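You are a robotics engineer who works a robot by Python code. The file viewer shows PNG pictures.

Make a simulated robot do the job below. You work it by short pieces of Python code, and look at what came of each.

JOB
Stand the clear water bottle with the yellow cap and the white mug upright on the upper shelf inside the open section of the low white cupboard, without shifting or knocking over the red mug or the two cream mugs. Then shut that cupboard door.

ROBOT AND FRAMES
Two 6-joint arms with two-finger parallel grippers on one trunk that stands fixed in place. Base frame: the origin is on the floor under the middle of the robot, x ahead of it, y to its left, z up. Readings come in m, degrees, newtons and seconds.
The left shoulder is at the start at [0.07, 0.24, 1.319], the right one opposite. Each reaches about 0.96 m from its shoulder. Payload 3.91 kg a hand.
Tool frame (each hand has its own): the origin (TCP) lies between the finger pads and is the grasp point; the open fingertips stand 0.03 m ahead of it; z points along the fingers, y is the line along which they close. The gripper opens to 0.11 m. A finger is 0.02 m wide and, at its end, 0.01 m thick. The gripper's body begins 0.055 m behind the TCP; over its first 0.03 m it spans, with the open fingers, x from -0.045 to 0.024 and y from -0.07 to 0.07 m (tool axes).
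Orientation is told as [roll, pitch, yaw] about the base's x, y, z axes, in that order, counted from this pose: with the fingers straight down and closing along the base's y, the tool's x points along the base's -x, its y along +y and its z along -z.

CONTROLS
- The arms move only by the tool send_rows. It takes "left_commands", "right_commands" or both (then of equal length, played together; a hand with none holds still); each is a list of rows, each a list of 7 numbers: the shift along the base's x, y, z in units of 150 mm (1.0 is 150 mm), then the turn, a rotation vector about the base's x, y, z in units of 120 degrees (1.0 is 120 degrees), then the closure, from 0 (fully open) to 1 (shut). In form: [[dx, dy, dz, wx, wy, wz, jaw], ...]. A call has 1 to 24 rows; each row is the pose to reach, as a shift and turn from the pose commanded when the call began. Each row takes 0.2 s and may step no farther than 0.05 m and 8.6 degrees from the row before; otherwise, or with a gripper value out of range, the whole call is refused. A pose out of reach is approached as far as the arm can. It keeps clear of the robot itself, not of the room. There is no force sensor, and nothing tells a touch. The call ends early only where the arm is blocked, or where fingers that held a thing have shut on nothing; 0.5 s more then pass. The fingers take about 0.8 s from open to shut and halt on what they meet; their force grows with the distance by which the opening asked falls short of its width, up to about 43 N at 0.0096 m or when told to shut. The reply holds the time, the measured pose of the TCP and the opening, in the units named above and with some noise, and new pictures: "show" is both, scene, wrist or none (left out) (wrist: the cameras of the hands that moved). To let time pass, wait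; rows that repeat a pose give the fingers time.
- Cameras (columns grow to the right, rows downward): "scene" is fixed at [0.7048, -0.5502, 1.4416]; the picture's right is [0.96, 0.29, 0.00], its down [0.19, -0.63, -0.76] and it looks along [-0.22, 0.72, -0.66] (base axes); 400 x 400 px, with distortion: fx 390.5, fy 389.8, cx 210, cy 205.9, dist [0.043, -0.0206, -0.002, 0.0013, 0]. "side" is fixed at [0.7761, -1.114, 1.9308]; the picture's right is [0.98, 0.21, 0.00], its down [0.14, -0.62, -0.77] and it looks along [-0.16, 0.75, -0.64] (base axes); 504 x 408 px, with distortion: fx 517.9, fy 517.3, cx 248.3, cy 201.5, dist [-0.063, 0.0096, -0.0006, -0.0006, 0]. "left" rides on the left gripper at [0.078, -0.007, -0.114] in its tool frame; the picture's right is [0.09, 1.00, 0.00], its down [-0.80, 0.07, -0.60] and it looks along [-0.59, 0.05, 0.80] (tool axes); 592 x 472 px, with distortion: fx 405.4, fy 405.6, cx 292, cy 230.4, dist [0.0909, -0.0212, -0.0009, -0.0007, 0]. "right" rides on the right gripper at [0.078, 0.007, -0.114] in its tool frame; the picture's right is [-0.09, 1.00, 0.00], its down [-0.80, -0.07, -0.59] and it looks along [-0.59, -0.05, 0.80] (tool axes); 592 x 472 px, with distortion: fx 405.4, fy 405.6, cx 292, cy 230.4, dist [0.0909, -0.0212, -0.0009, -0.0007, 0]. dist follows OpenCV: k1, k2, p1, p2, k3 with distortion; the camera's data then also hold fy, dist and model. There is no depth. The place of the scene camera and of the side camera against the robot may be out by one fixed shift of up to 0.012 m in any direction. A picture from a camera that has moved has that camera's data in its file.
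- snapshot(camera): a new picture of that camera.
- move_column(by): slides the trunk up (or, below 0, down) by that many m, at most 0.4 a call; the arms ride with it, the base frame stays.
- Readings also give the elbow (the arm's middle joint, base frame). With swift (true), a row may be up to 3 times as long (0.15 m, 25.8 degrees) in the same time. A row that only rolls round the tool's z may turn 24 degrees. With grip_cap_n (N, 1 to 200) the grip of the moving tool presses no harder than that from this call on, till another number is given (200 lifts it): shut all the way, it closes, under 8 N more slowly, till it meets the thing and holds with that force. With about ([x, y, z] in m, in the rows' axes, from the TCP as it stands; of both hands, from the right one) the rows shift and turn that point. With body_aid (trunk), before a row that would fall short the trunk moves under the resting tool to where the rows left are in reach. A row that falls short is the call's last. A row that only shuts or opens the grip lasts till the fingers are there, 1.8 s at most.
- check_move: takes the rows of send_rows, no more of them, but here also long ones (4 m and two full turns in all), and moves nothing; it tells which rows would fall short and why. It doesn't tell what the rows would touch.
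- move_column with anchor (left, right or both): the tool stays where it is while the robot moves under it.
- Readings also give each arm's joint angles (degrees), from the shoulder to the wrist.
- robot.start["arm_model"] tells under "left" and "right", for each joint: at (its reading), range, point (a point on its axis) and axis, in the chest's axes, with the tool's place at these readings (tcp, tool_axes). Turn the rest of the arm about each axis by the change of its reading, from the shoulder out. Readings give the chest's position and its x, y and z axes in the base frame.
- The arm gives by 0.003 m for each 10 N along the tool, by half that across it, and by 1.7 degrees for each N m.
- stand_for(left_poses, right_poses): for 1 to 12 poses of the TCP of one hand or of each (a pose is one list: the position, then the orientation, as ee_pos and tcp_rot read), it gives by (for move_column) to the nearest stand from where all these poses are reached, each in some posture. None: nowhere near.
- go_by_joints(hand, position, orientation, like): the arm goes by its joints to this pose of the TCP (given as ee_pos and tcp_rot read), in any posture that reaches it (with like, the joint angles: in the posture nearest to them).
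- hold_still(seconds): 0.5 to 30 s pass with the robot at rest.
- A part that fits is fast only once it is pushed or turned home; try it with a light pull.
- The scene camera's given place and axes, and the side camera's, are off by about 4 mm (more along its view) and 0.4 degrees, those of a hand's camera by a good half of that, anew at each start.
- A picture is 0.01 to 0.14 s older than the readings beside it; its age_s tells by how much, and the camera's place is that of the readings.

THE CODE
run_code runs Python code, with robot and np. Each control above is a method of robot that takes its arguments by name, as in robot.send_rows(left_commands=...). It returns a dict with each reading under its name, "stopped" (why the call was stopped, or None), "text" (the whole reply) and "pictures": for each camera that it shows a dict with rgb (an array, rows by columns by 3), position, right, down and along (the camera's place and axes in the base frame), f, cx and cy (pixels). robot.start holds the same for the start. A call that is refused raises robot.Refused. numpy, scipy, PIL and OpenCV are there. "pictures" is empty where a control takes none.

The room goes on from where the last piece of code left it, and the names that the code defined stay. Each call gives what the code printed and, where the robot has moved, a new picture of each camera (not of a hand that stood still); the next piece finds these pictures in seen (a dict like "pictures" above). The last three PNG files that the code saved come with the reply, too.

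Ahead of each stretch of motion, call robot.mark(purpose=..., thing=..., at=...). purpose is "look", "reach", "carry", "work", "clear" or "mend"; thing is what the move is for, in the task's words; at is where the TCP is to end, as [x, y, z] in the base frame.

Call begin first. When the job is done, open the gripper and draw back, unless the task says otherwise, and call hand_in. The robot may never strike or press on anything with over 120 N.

Request:
begin()

```text
The code runs in /workdir/runs/start0.
time_s: 0.0
left_ee_pos: [0.4016, 0.4337, 0.8879]
left_tcp_rot: [-0.1, 0.1, 0.1]
left_opening: 0.1099
left_joint angles: [-6.8, 44.4, 0.0, 114.8, 45.0, -100.9, 17.3]
left_elbow: [0.0547, 0.5263, 1.0241]
right_ee_pos: [0.4741, -0.2387, 0.8154]
right_tcp_rot: [0.0, 0.0, 0.0]
right_opening: 0.1097
right_joint angles: [4.9, 0.0, 0.0, 103.4, 0.0, -108.3, 0.0]
right_elbow: [0.124, -0.2404, 0.9137]
trunk travel left (down, up): [-0.814, 0.126]
chest position: [0.0029, 0.001, 1.3177]
chest axes: [[1.0, 0.0, -0.0018], [0.0, 1.0, -0.001], [0.0018, 0.001, 1.0]]
at 0 s; pictures: scene, right, left, side
```

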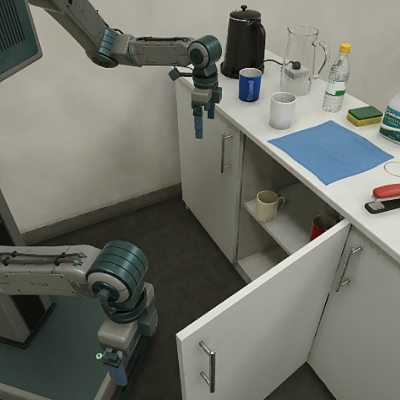

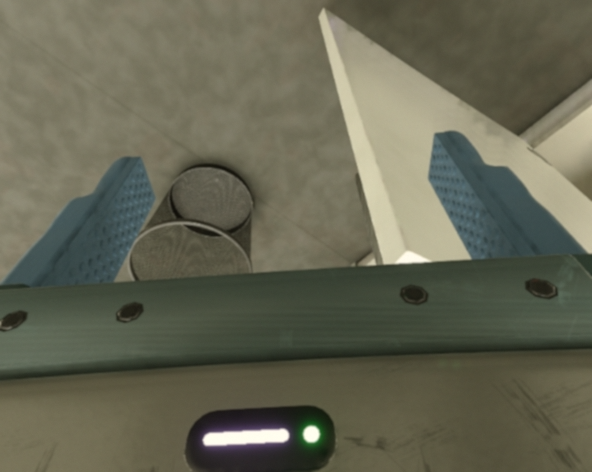

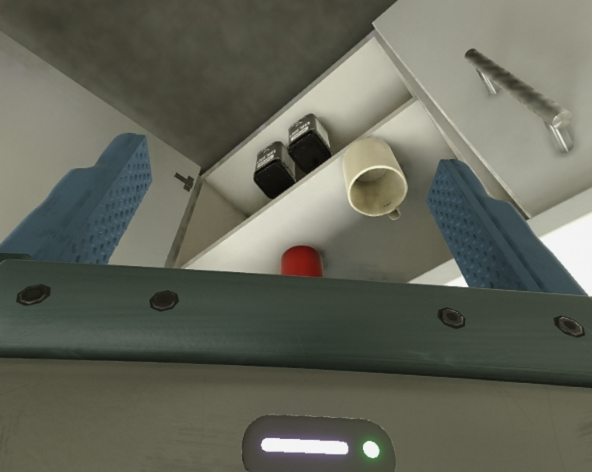

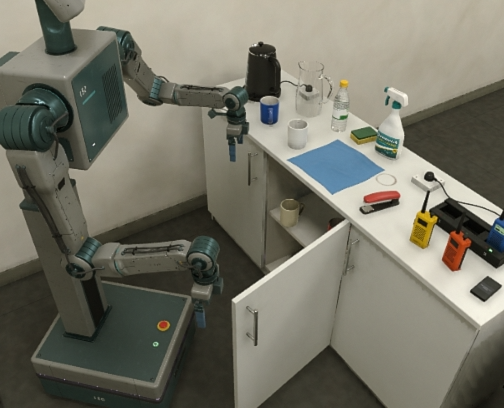

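```python
import cv2, json
from PIL import Image
S=robot.start
print(S.keys())
for k,v in S['pictures'].items():
    print(k,{a:b for a,b in v.items() if a!='rgb'})
print(json.dumps(S['arm_model'],default=str))
def save(rgb,name,sc=3,box=None):
    im=Image.fromarray(rgb)
    if box: im=im.crop(box)
    im=im.resize((int(im.width*sc),int(im.height*sc)),Image.BICUBIC); im.save(name)
save(S['pictures']['scene']['rgb'],'scene.png',3)
save(S['pictures']['side']['rgb'],'side.png',3)
save(S['pictures']['left']['rgb'],'left.png',2)
```

```text
dict_keys(['stopped', 'text', 'time_s', 'left_ee_pos', 'left_tcp_rot', 'left_opening', 'left_joint angles', 'left_elbow', 'right_ee_pos', 'right_tcp_rot', 'right_opening', 'right_joint angles', 'right_elbow', 'trunk travel left (down, up)', 'chest position', 'chest axes', 'pictures', 'arm_model'])
scene {'position': array([ 0.7048, -0.5502,  1.4416]), 'right': array([0.9576, 0.2879, 0.    ]), 'down': array([ 0.1887, -0.6275, -0.7554]), 'along': array([-0.2175,  0.7234, -0.6553]), 'f': 390.5, 'cx': 210.0, 'cy': 205.9, 'fy': 389.8, 'dist': array([ 0.043 , -0.0206, -0.002 ,  0.0013,  0.    ]), 'model': 'radial', 'age_s': 0.084}
right {'position': array([ 0.3979, -0.2329,  0.9282]), 'right': array([ 8.86e-02,  9.96e-01, -4.00e-04]), 'down': array([ 0.8013, -0.071 ,  0.5939]), 'along': array([ 0.5916, -0.0529, -0.8045]), 'f': 405.4, 'cx': 292.0, 'cy': 230.4, 'fy': 405.6, 'dist': array([ 0.0909, -0.0212, -0.0009, -0.0007,  0.    ]), 'model': 'radial', 'age_s': 0.028}
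left {'position': array([0.3228, 0.4281, 1.002 ]), 'right': array([-0.0878,  0.9961, -0.0011]), 'down': array([0.8023, 0.0714, 0.5926]), 'along': array([ 0.5904,  0.0511, -0.8054]), 'f': 405.4, 'cx': 292.0, 'cy': 230.4, 'fy': 405.6, 'dist': array([ 0.0909, -0.0212, -0.0009, -0.0007,  0.    ]), 'model': 'radial', 'age_s': 0.05}
side {'position': array([ 0.7761, -1.114 ,  1.9308]), 'right': array([0.9772, 0.2124, 0.    ]), 'down': array([ 0.1356, -0.6237, -0.7698]), 'along': array([-0.1635,  0.7523, -0.6382]), 'f': 517.9, 'cx': 248.3, 'cy': 201.5, 'fy': 517.3, 'dist': array([-0.063 ,  0.0096, -0.0006, -0.0006,  0.    ]), 'model': 'radial', 'age_s': 0.074}
{"left": {"at": [-6.78, 44.36, 0.0, 114.76, 45.0, -100.92, 17.35], "range": [[-66.0, 170.0], [-23.0, 147.0], [0.0, 0.0], [2.0, 144.0], [-164.0, 164.0], [-115.0, 115.0], [-172.0, 172.0]], "point": [[0.0676, 0.1644, 0.001], [0.0676, 0.2386, 0.0011], [0.0574, 0.3247, -0.0862], [0.0534, 0.5256, -0.2921], [0.1681, 0.5046, -0.2839], [0.3974, 0.4328, -0.237], [0.3975, 0.4329, -0.292]], "axis": [[0.0, -1.0, -0.001], [0.9932, 0.0001, -0.1162], [0.0, 0.0, 0.0], [-0.0813, -0.7142, -0.6952], [-0.9367, 0.2931, -0.1916], [-0.2983, -0.9545, -0.0018], [-0.0027, -0.0011, 1.0]], "slides": [false, false, false, false, false, false, false], "tcp": [0.3979, 0.433, -0.427], "tool_axes": [[-1.0, 0.0001, -0.0027], [0.0001, 1.0, 0.0011], [0.0027, 0.0011, -1.0]]}, "right": {"at": [4.87, 0.01, 0.0, 103.44, 0.01, -108.26, 0.0], "range": [[-66.0, 170.0], [-23.0, 147.0], [0.0, 0.0], [2.0, 144.0], [-164.0, 164.0], [-115.0, 115.0], [-172.0, 172.0]], "point": [[0.0676, -0.1672, 0.0006], [0.0676, -0.2414, 0.0006], [0.0782, -0.2413, -0.122], [0.1231, -0.241, -0.4062], [0.2387, -0.2411, -0.3887], [0.4709, -0.2411, -0.3114], [0.4711, -0.2411, -0.3664]], "axis":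 [[0.0, -1.0, -0.001], [-0.9962, 0.0001, -0.0867], [0.0, 0.0, 0.0], [0.0, -1.0, -0.0009], [0.9488, -0.0003, 0.3159], [0.0, -1.0, -0.001], [0.0026, 0.001, -1.0]], "slides": [false, false, false, false, false, false, false], "tcp": [0.4714, -0.2409, -0.5014], "tool_axes": [[-1.0, 0.0, -0.0026], [0.0, 1.0, 0.001], [0.0026, 0.001, -1.0]]}}
at 0 s; pictures: scene.png, side.png, left.png
```

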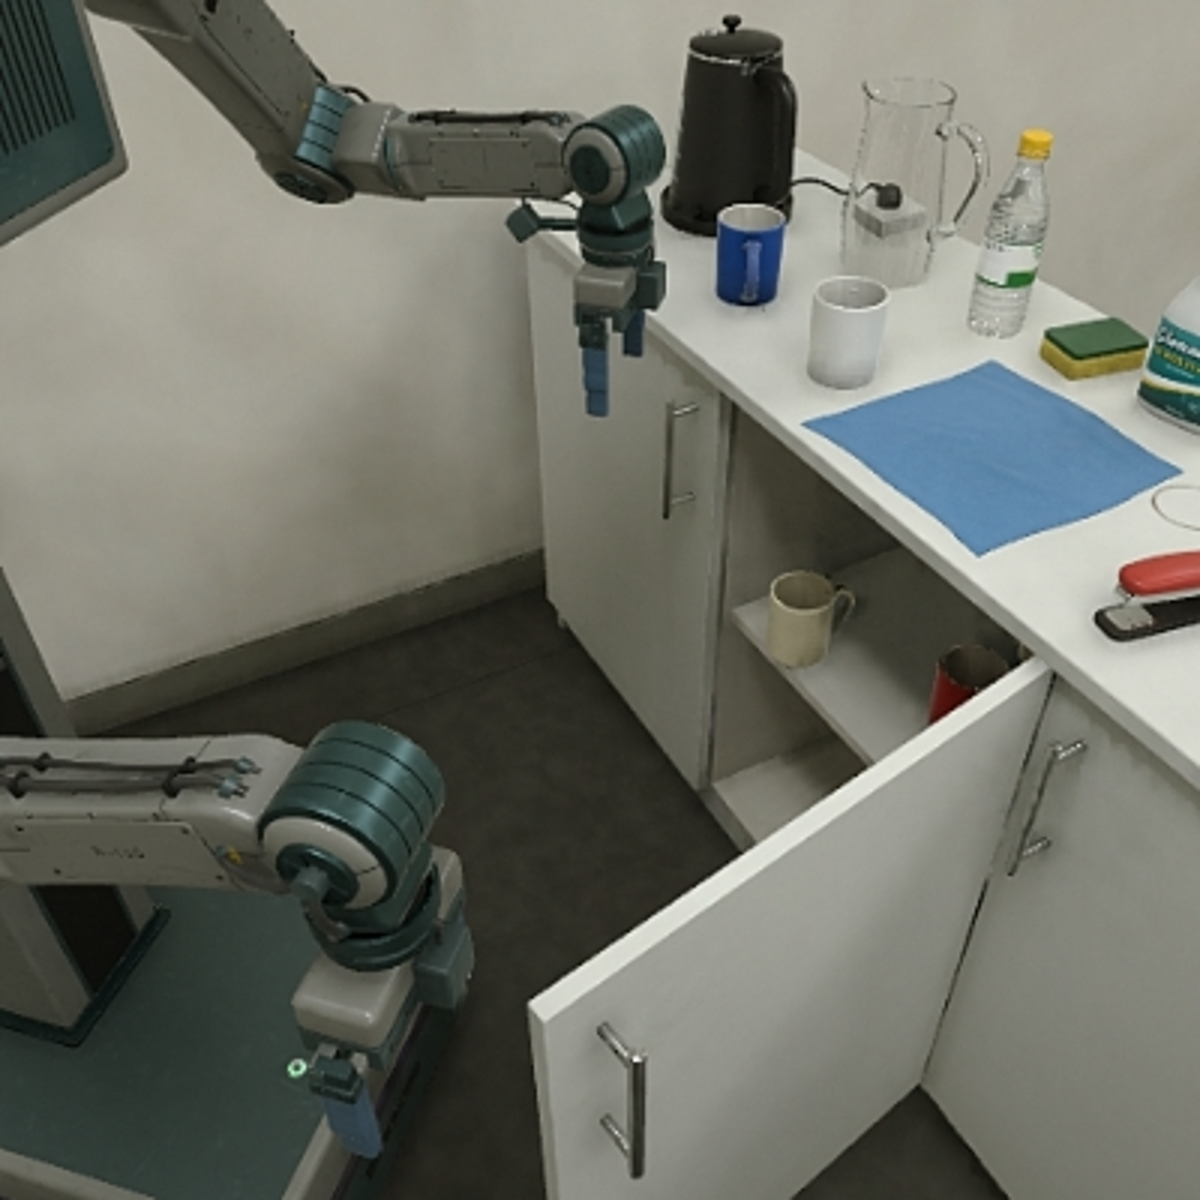

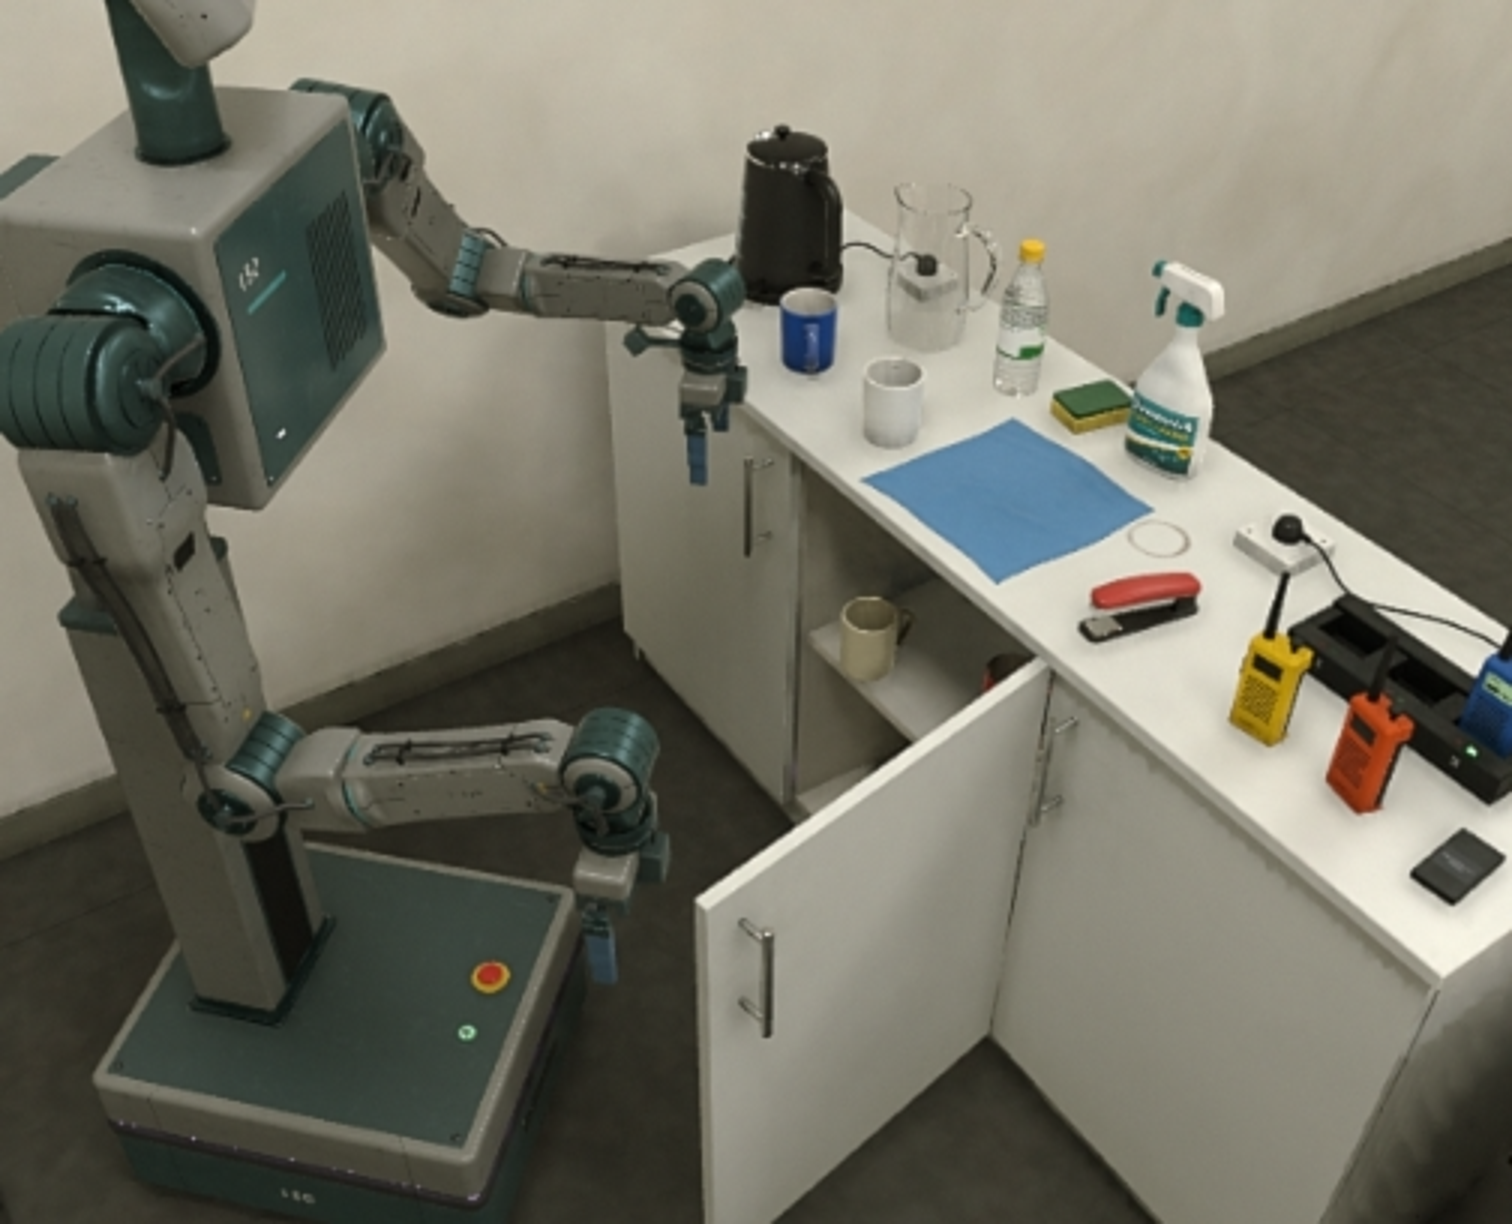

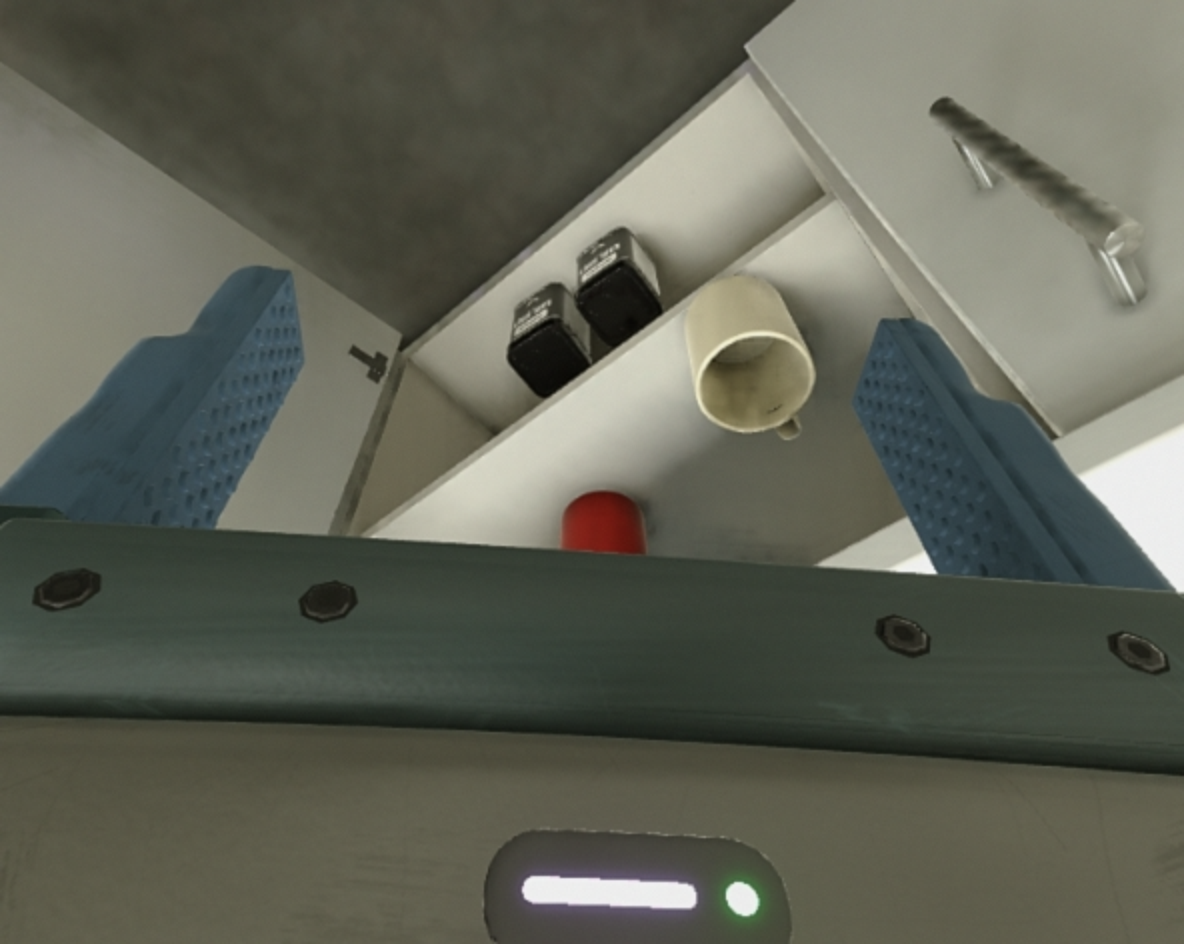

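```python
from scipy.spatial.transform import Rotation as Rot
from scipy.optimize import least_squares
from PIL import ImageDraw
np.set_printoptions(precision=4,suppress=True,linewidth=150)
def avg(cam,n=6):
    ps=[robot.snapshot(camera=cam)['pictures'][cam] for i in range(n)]
    p=dict(ps[-1]); p['rgb']=np.mean([q['rgb'].astype(float) for q in ps],0).round().astype(np.uint8)
    for k in ['position','right','down','along']: p[k]=np.mean([q[k] for q in ps],0)
    return p
P0={c:avg(c) for c in ['scene','side','left','right']}
def Km(p): return np.array([[p['f'],0,p['cx']],[0,p['fy'],p['cy']],[0,0,1.]])
def Rm(p):
    R=np.array([p['right'],p['down'],p['along']]); u,s,vt=np.linalg.svd(R); return u@vt
def ray(p,uv):
    x=cv2.undistortPoints(np.array([[uv]],float),Km(p),np.array(p['dist']))[0,0]
    d=Rm(p).T@np.array([x[0],x[1],1]); return np.array(p['position']),d/np.linalg.norm(d)
def proj(p,X):
    X=np.atleast_2d(np.array(X,float)); Y=(X-p['position'])@Rm(p).T
    return cv2.projectPoints(Y,np.zeros(3),np.zeros(3),Km(p),np.array(p['dist']))[0][:,0]
def tri(*obs):
    A=np.zeros((3,3));b=np.zeros(3)
    for p,uv in obs:
        o,d=ray(p,uv);M=np.eye(3)-np.outer(d,d);A+=M;b+=M@o
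    X=np.linalg.solve(A,b)
    return X,[np.round(proj(p,X)[0]-uv,1) for p,uv in obs]
def onz(p,uv,z):
    o,d=ray(p,uv);return o+d*(z-o[2])/d[2]
def zoom(p,box,name,sc=6,step=10,gamma=1,pts=None,lines=None):
    rgb=p['rgb']
    if gamma!=1: rgb=(255*(rgb/255.)**gamma).astype(np.uint8)
    im=Image.fromarray(rgb).crop(box); im=im.resize((int(im.width*sc),int(im.height*sc)),Image.BICUBIC)
    d=ImageDraw.Draw(im)
    f=lambda u,v:((u-box[0]+.5)*sc,(v-box[1]+.5)*sc)
    for u in range(-(-box[0]//step)*step,box[2],step):
        d.text((f(u,0)[0]-8,2),str(u),fill=(255,0,255))
        for v in range(-(-box[1]//step)*step,box[3],step):
            x,y=f(u,v); d.point([(x,y),(x+1,y),(x,y+1),(x-1,y),(x,y-1)],fill=(255,0,255))
    for v in range(-(-box[1]//step)*step,box[3],step): d.text((2,f(0,v)[1]-5),str(v),fill=(255,0,255))
    if lines is not None:
        for L in lines:
            L=np.array(L); ok=((L-p['position'])@Rm(p)[2])>0.02
            q=proj(p,L)
            for i in range(len(L)-1):
                if ok[i] and ok[i+1] and np.abs(q[i:i+2]).max()<900: d.line([f(*q[i]),f(*q[i+1])],fill=(255,40,0))
    if pts is not None:
        for q in proj(p,pts):
            x,y=f(*q); d.ellipse([x-3,y-3,x+3,y+3],outline=(0,255,0))
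    im.save(name)
zoom(P0['scene'],(210,100,400,300),'a.png',6,gamma=.8)
zoom(P0['side'],(230,120,400,290),'b.png',7,gamma=.8)
zoom(P0['scene'],(220,0,400,150),'c.png',7)
```

```text
at 0 s; pictures: a.png, b.png, c.png
```

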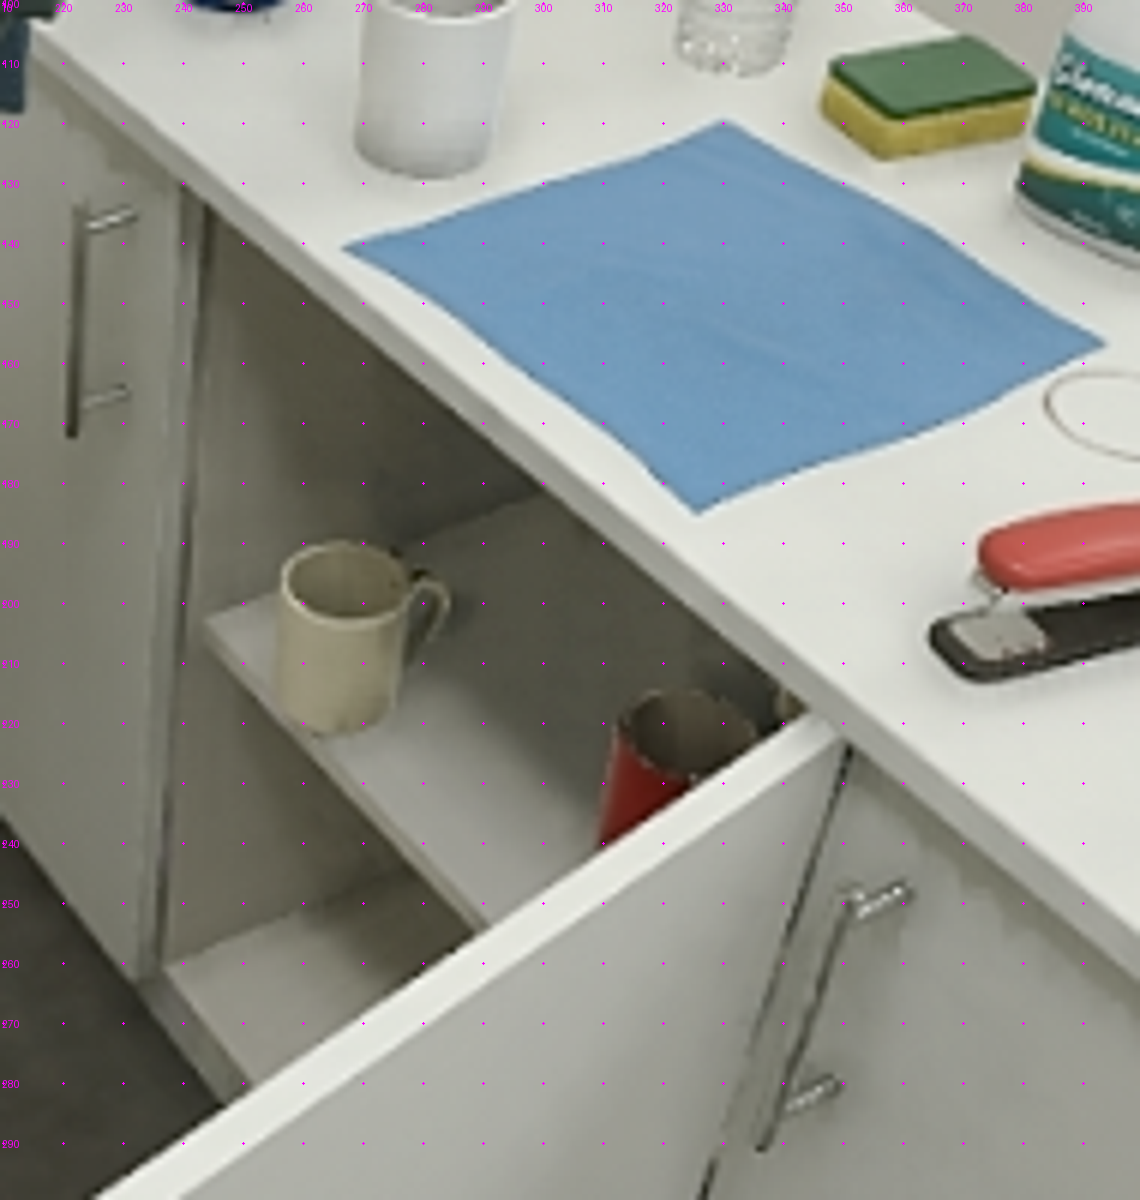

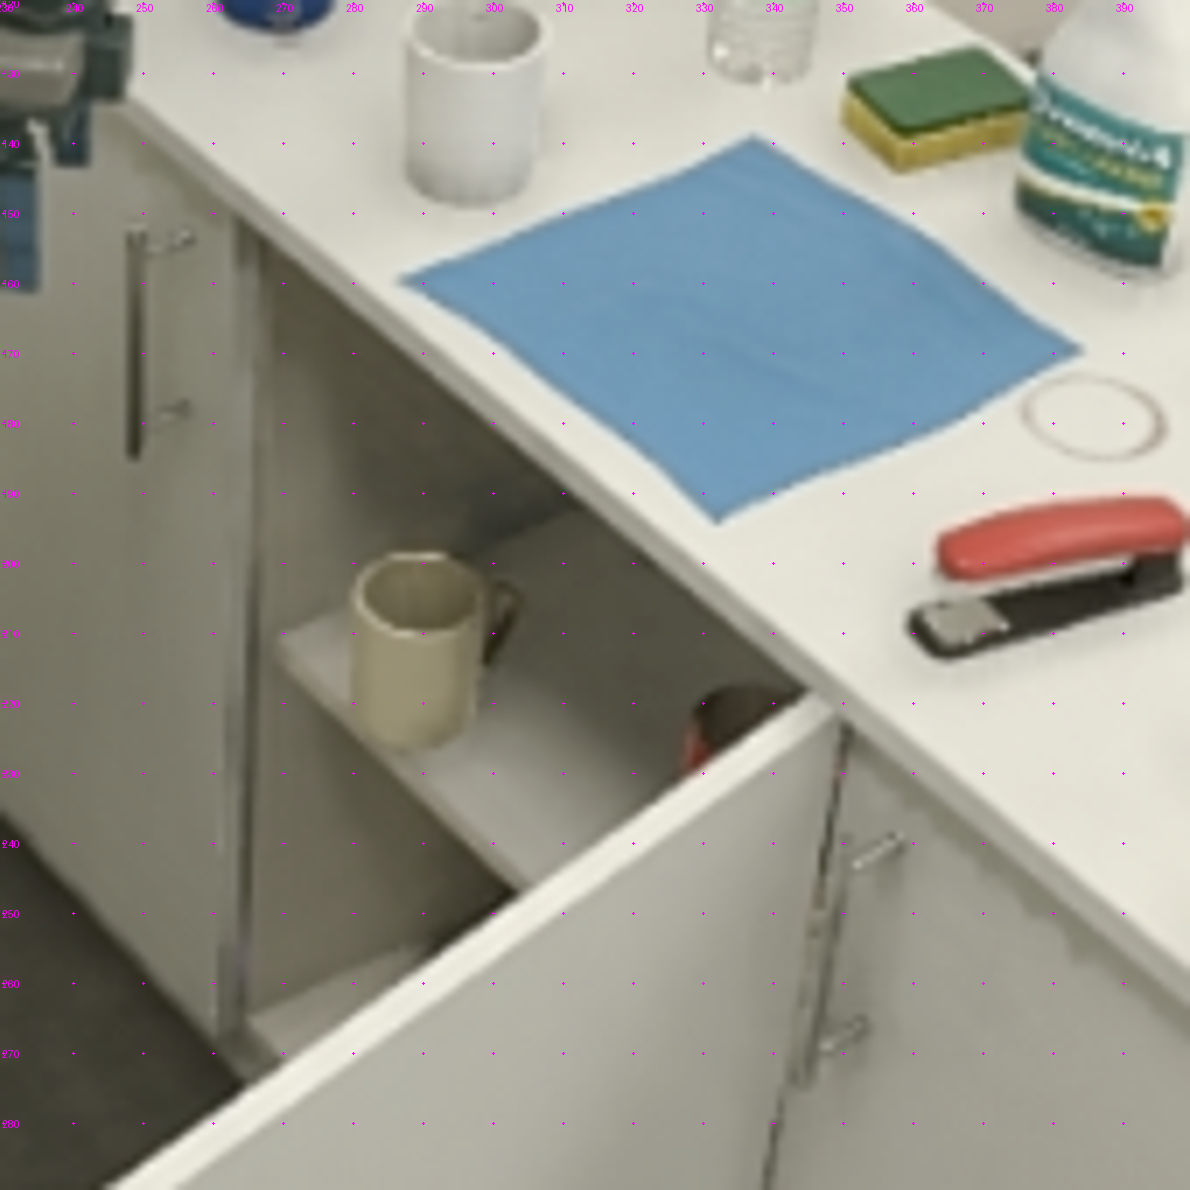

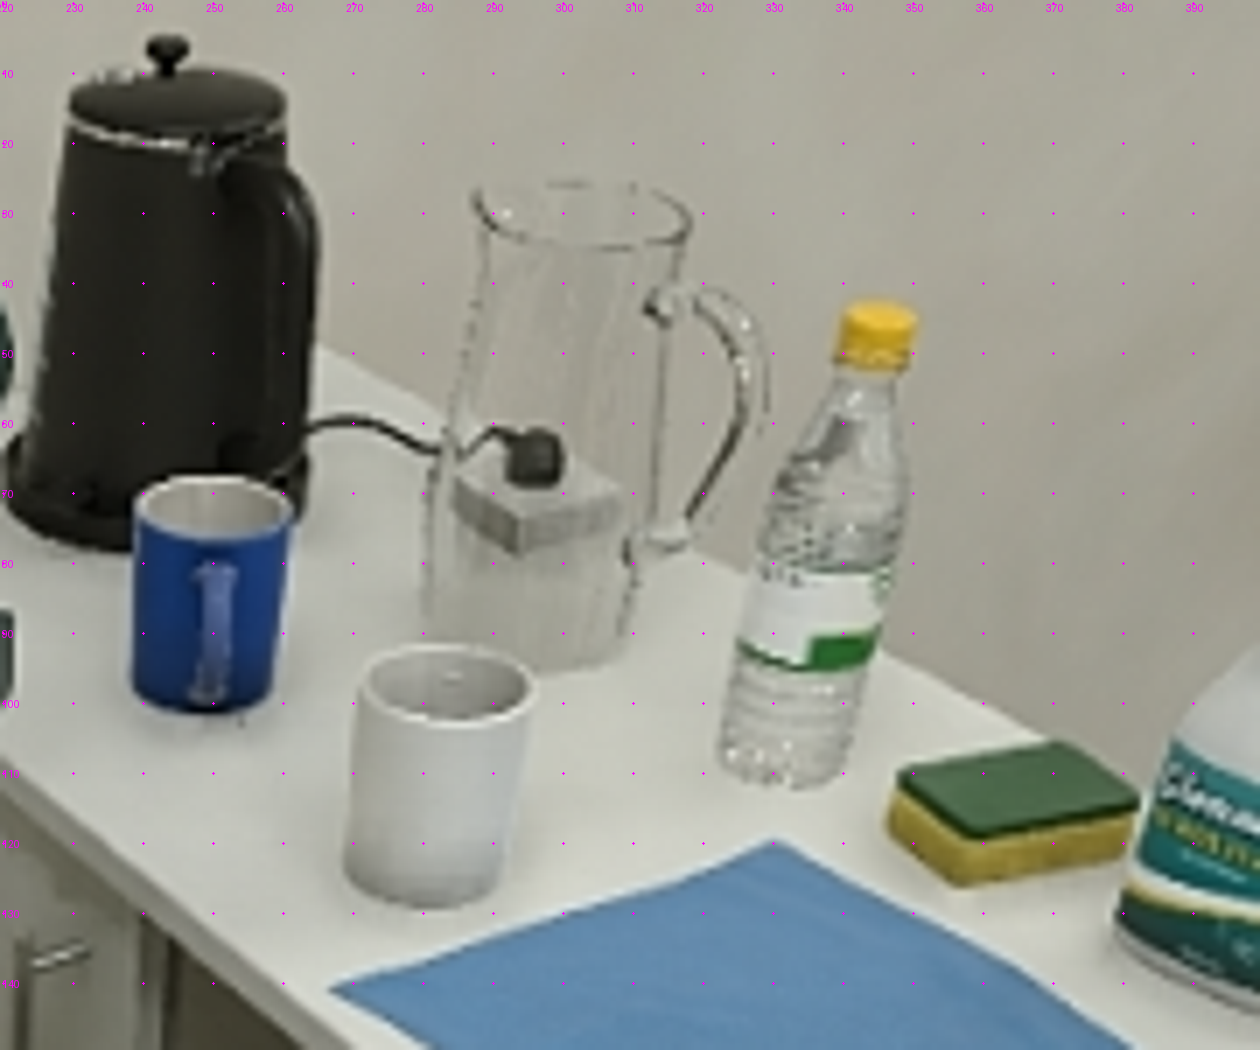

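```python
zoom(P0['side'],(240,35,410,175),'a.png',7)
zoom(P0['left'],(150,0,592,300),'b.png',3,step=20)
zoom(P0['right'],(280,0,592,300),'c.png',3,step=20)
```

```text
at 0 s; pictures: a.png, b.png, c.png
```

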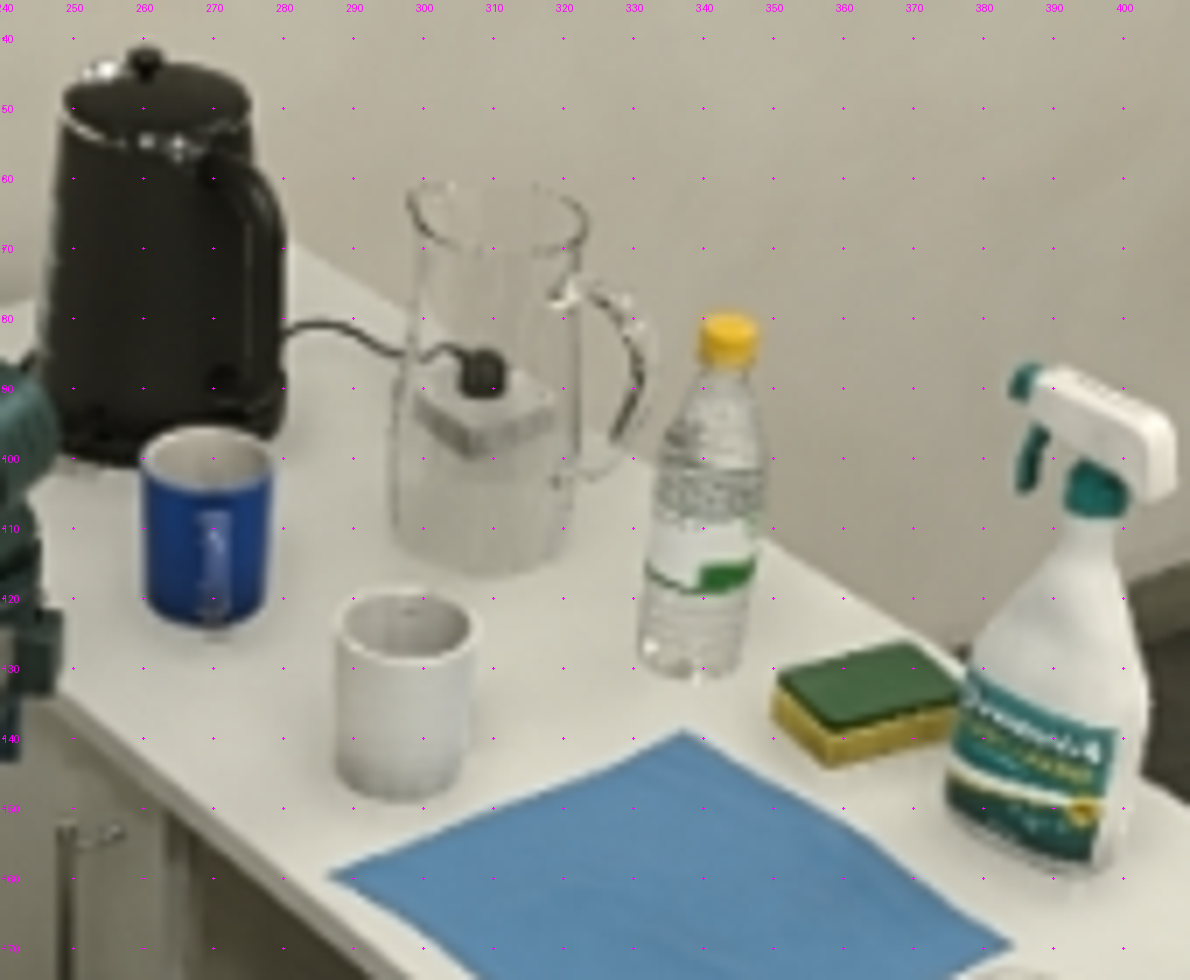

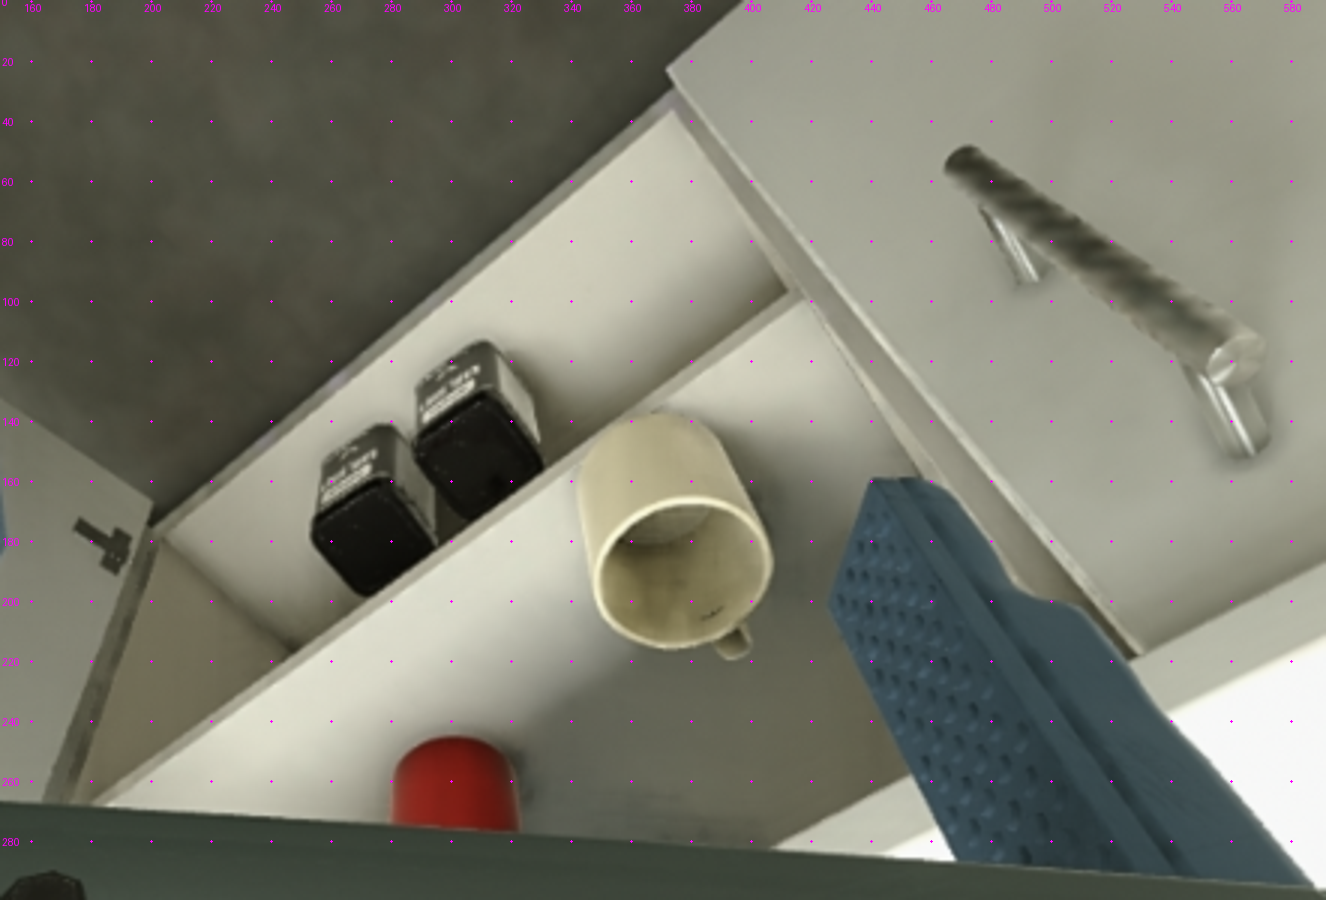

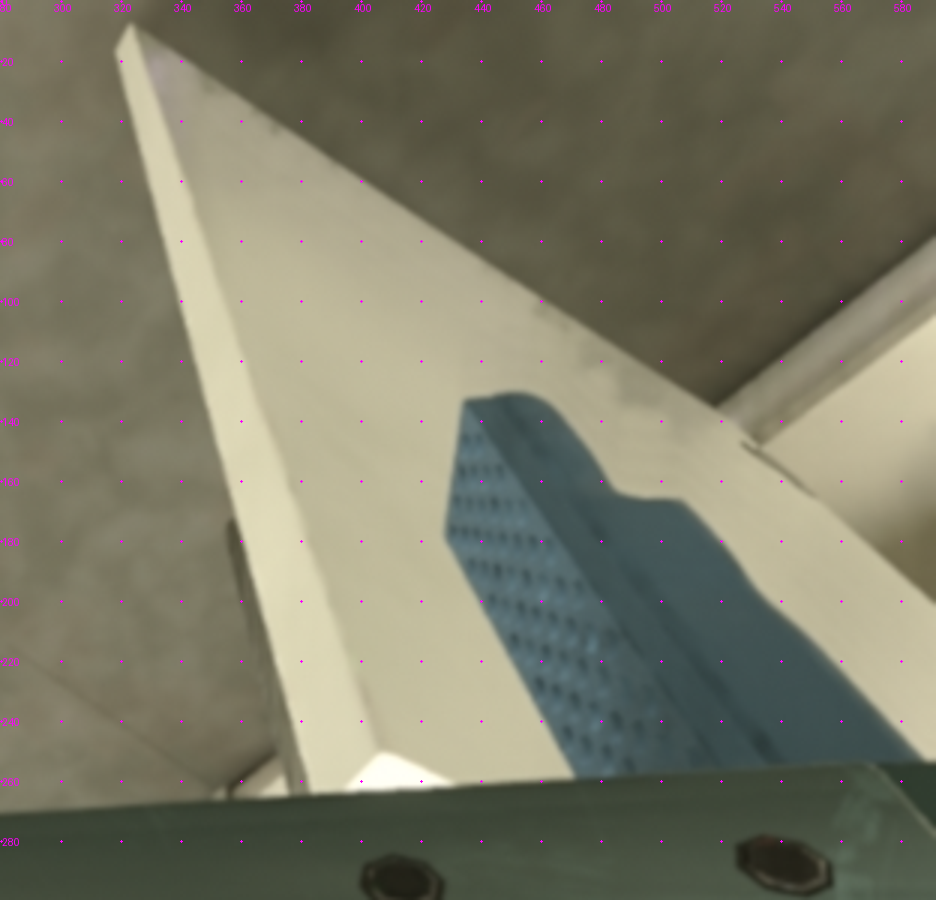

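```python
sc,sd,lf,rt=[P0[c] for c in ['scene','side','left','right']]
F={
'shelfL':[(sc,(243.3,203.3)),(sd,(268.8,211)),(lf,(417,100))],
'botL':[(sc,(237,261)),(sd,(264.5,265.5)),(lf,(373.5,36.5))],
'handle_top':[(sc,(223,134)),(sd,(249,152.7)),(lf,(561.5,119))],
'handle_bot':[(sc,(221.3,171.8)),(sd,(248.5,184.7)),(lf,(471,54))],
'cream_rim':[(sc,(266.7,196.3)),(sd,(289.3,204.4)),(lf,(377.2,190.5))],
'Ldoor_bot':[(sc,(232.5,263)),(sd,(260.5,267.5)),(lf,(371.5,22.5))],
'cloth1':[(sc,(266.3,140.8)),(sd,(286,159.7))],
'cloth2':[(sc,(325.7,185.3)),(sd,(331.8,194.6))],
'cloth3':[(sc,(394,156.5)),(sd,(384.7,169.5))],
'cloth4':[(sc,(330.3,119.3)),(sd,(337,138.6))],
'cap':[(sc,(345.1,44.9)),(sd,(343.6,81.4))],
'wrim':[(sc,(283.2,97.3)),(sd,(297.5,124))],
'doortop_in':[(sc,(176,334.5)),(sd,(231.5,299.5)),(rt,(407,250.5))],
}
for k,v in F.items(): print(k,*tri(*v))
zoom(sc,(160,290,280,400),'a.png',8)
zoom(sd,(215,270,345,408),'b.png',7)
```

```text
shelfL [0.4956 0.6142 0.4328] [array([0.7, 0.6]), array([ 0.4, -1.1]), array([-1.5, -3.9])]
botL [0.4859 0.6067 0.0882] [array([0.2, 1. ]), array([ 0.6, -1.2]), array([-0.4, -2.4])]
handle_top [0.4067 0.6066 0.7374] [array([0.7, 0.2]), array([ 0.4, -1.2]), array([-5.3, -7.6])]
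handle_bot [0.4049 0.6064 0.5725] [array([0.9, 0.7]), array([ 0.4, -1.3]), array([-2.1, -6. ])]
cream_rim [0.5889 0.5635 0.5298] [array([0.7, 0.8]), array([ 0. , -1.3]), array([-1.3, -2.5])]
Ldoor_bot [0.466  0.6011 0.0741] [array([0.1, 1. ]), array([ 0.3, -1. ]), array([-0.1, -1.2])]
cloth1 [0.5813 0.4219 0.8494] [array([0.3, 0. ]), array([-0.3, -0. ])]
cloth2 [0.7615 0.2974 0.8185] [array([0.4, 0.9]), array([-0.3, -0.7])]
cloth3 [0.9404 0.5133 0.8006] [array([0.5, 1.2]), array([-0.4, -0.9])]
cloth4 [0.7492 0.6427 0.8262] [array([0.6, 0.4]), array([-0.5, -0.3])]
cap [0.7457 0.739  1.0248] [array([0.7, 0.3]), array([-0.5, -0.2])]
wrim [0.5992 0.5613 0.9198] [array([0.4, 0.1]), array([-0.3, -0. ])]
doortop_in [ 0.5276 -0.1884  0.7744] [array([-0.8,  0.4]), array([ 0.6, -0.3]), array([ 0.1, -0.8])]
at 0 s; pictures: a.png, b.png
```

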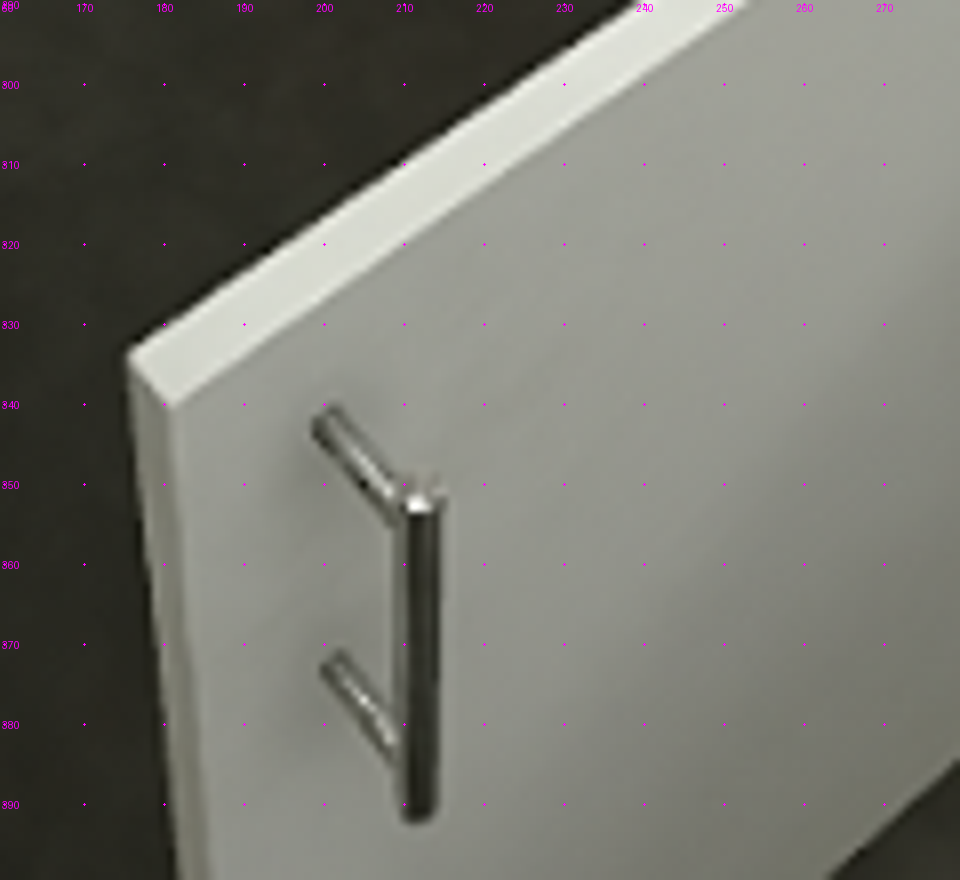

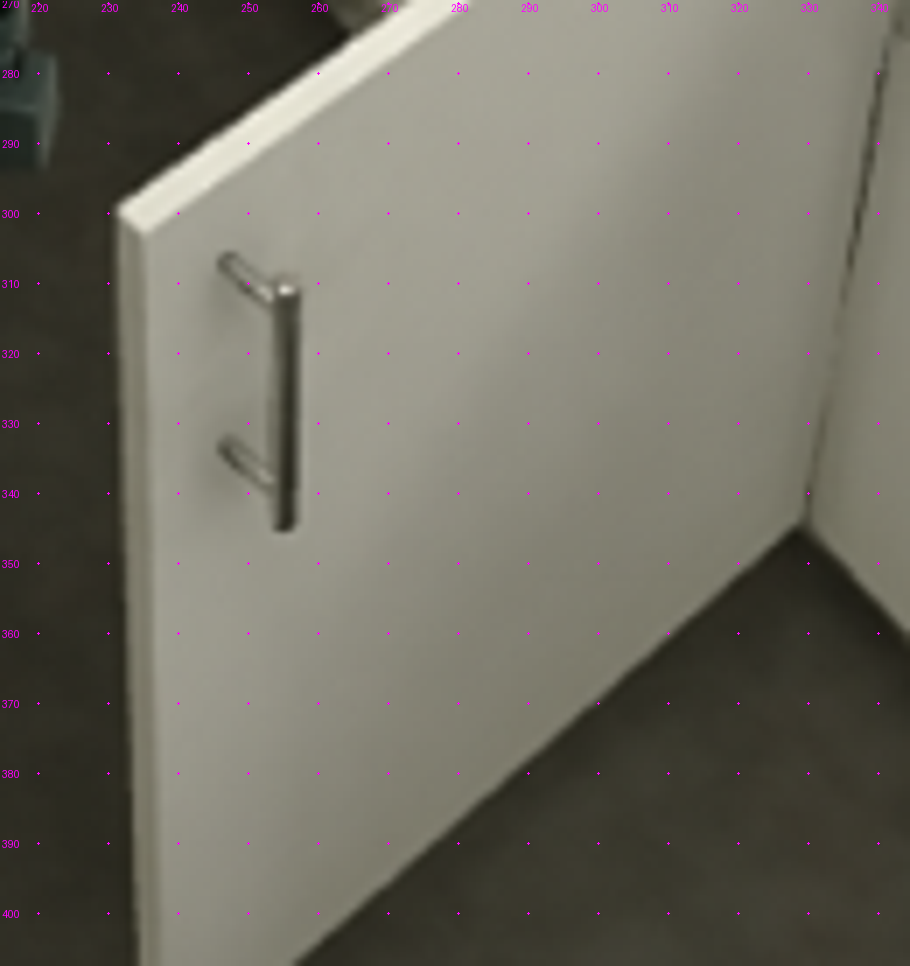

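```python
from scipy.ndimage import map_coordinates, gaussian_filter
def edge(p,a,b,sign=0,n=12,w=2.0):
    g=gaussian_filter(p['rgb'].astype(float).mean(2),0.5)
    a=np.array(a,float);b=np.array(b,float);t=(b-a)/np.linalg.norm(b-a);nn=np.array([-t[1],t[0]])
    da=ray(p,a)[1];db=ray(p,b)[1]
    out=[];s=np.arange(-w,w+.01,.1)
    for k in np.linspace(0,1,n):
        c=proj(p,p['position']+da*(1-k)+db*k)[0]
        pr=0
        for tt in (-2,-1,0,1,2):
            q=c+tt*t+np.outer(s,nn)
            pr=pr+map_coordinates(g,[q[:,1]+.5*nn[1],q[:,0]+.5*nn[0]],order=3)-map_coordinates(g,[q[:,1]-.5*nn[1],q[:,0]-.5*nn[0]],order=3)
        pr=np.abs(pr) if sign==0 else sign*pr
        i=pr.argmax()
        if 0<i<len(s)-1: out.append(c+s[i]*nn)
    return np.array(out)
E={
('scene','top_up'):edge(sc,(222,110),(397,251),-1),
('scene','top_lo'):edge(sc,(250,138),(335,208.5),-1),
('side','top_up'):edge(sd,(252,136),(470,317),-1,w=3),
('side','top_lo'):edge(sd,(270,156),(340,214.5),-1),
('left','top_up'):edge(lf,(543,235),(588,212),1,n=4),
('left','top_lo'):np.vstack([edge(lf,(532,216.5),(588,188),1,n=4),edge(lf,(412,280),(448,260.5),1,n=4)]),
('scene','shelf'):edge(sc,(266,226),(288,251),-1,n=5),
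('left','shelf'):np.vstack([edge(lf,(190,265),(338,158.5),1),edge(lf,(375,131.5),(412,103.5),1,n=3)]),
('left','bot'):edge(lf,(208,174),(368,41),1),
('scene','dtop_in'):edge(sc,(180,330),(338,222),1),
('scene','dtop_out'):edge(sc,(186,336.5),(345,225),-1),
('side','dtop_in'):edge(sd,(235,296.5),(340,221.5),1),
('side','dtop_out'):edge(sd,(239,300),(345,223.5),-1),
('side','dbot_out'):edge(sd,(260,404),(325,348),-1),
('scene','dbot_out'):edge(sc,(267,396),(302,365),-1,n=5),
('right','dbot_in'):edge(rt,(330,12),(510,130),1),
('left','dbot_in'):edge(lf,(10,37),(195,163),1),
}
for c in P0:
    im=Image.fromarray(P0[c]['rgb']);im=im.resize((im.width*3,im.height*3),Image.BICUBIC);d=ImageDraw.Draw(im)
    for (cc,k),v in E.items():
        if cc==c:
            for q in v: x,y=(q+.5)*3; d.ellipse([x-1.5,y-1.5,x+1.5,y+1.5],fill=(255,0,0))
    if c!='right': im.save(c+'.png')
print({k:len(v) for k,v in E.items()})
```

```text
{('scene', 'top_up'): 12, ('scene', 'top_lo'): 12, ('side', 'top_up'): 11, ('side', 'top_lo'): 12, ('left', 'top_up'): 4, ('left', 'top_lo'): 8, ('scene', 'shelf'): 1, ('left', 'shelf'): 15, ('left', 'bot'): 12, ('scene', 'dtop_in'): 12, ('scene', 'dtop_out'): 12, ('side', 'dtop_in'): 12, ('side', 'dtop_out'): 12, ('side', 'dbot_out'): 12, ('scene', 'dbot_out'): 5, ('right', 'dbot_in'): 12, ('left', 'dbot_in'): 12}
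at 0 s; pictures: scene.png, side.png, left.png
```

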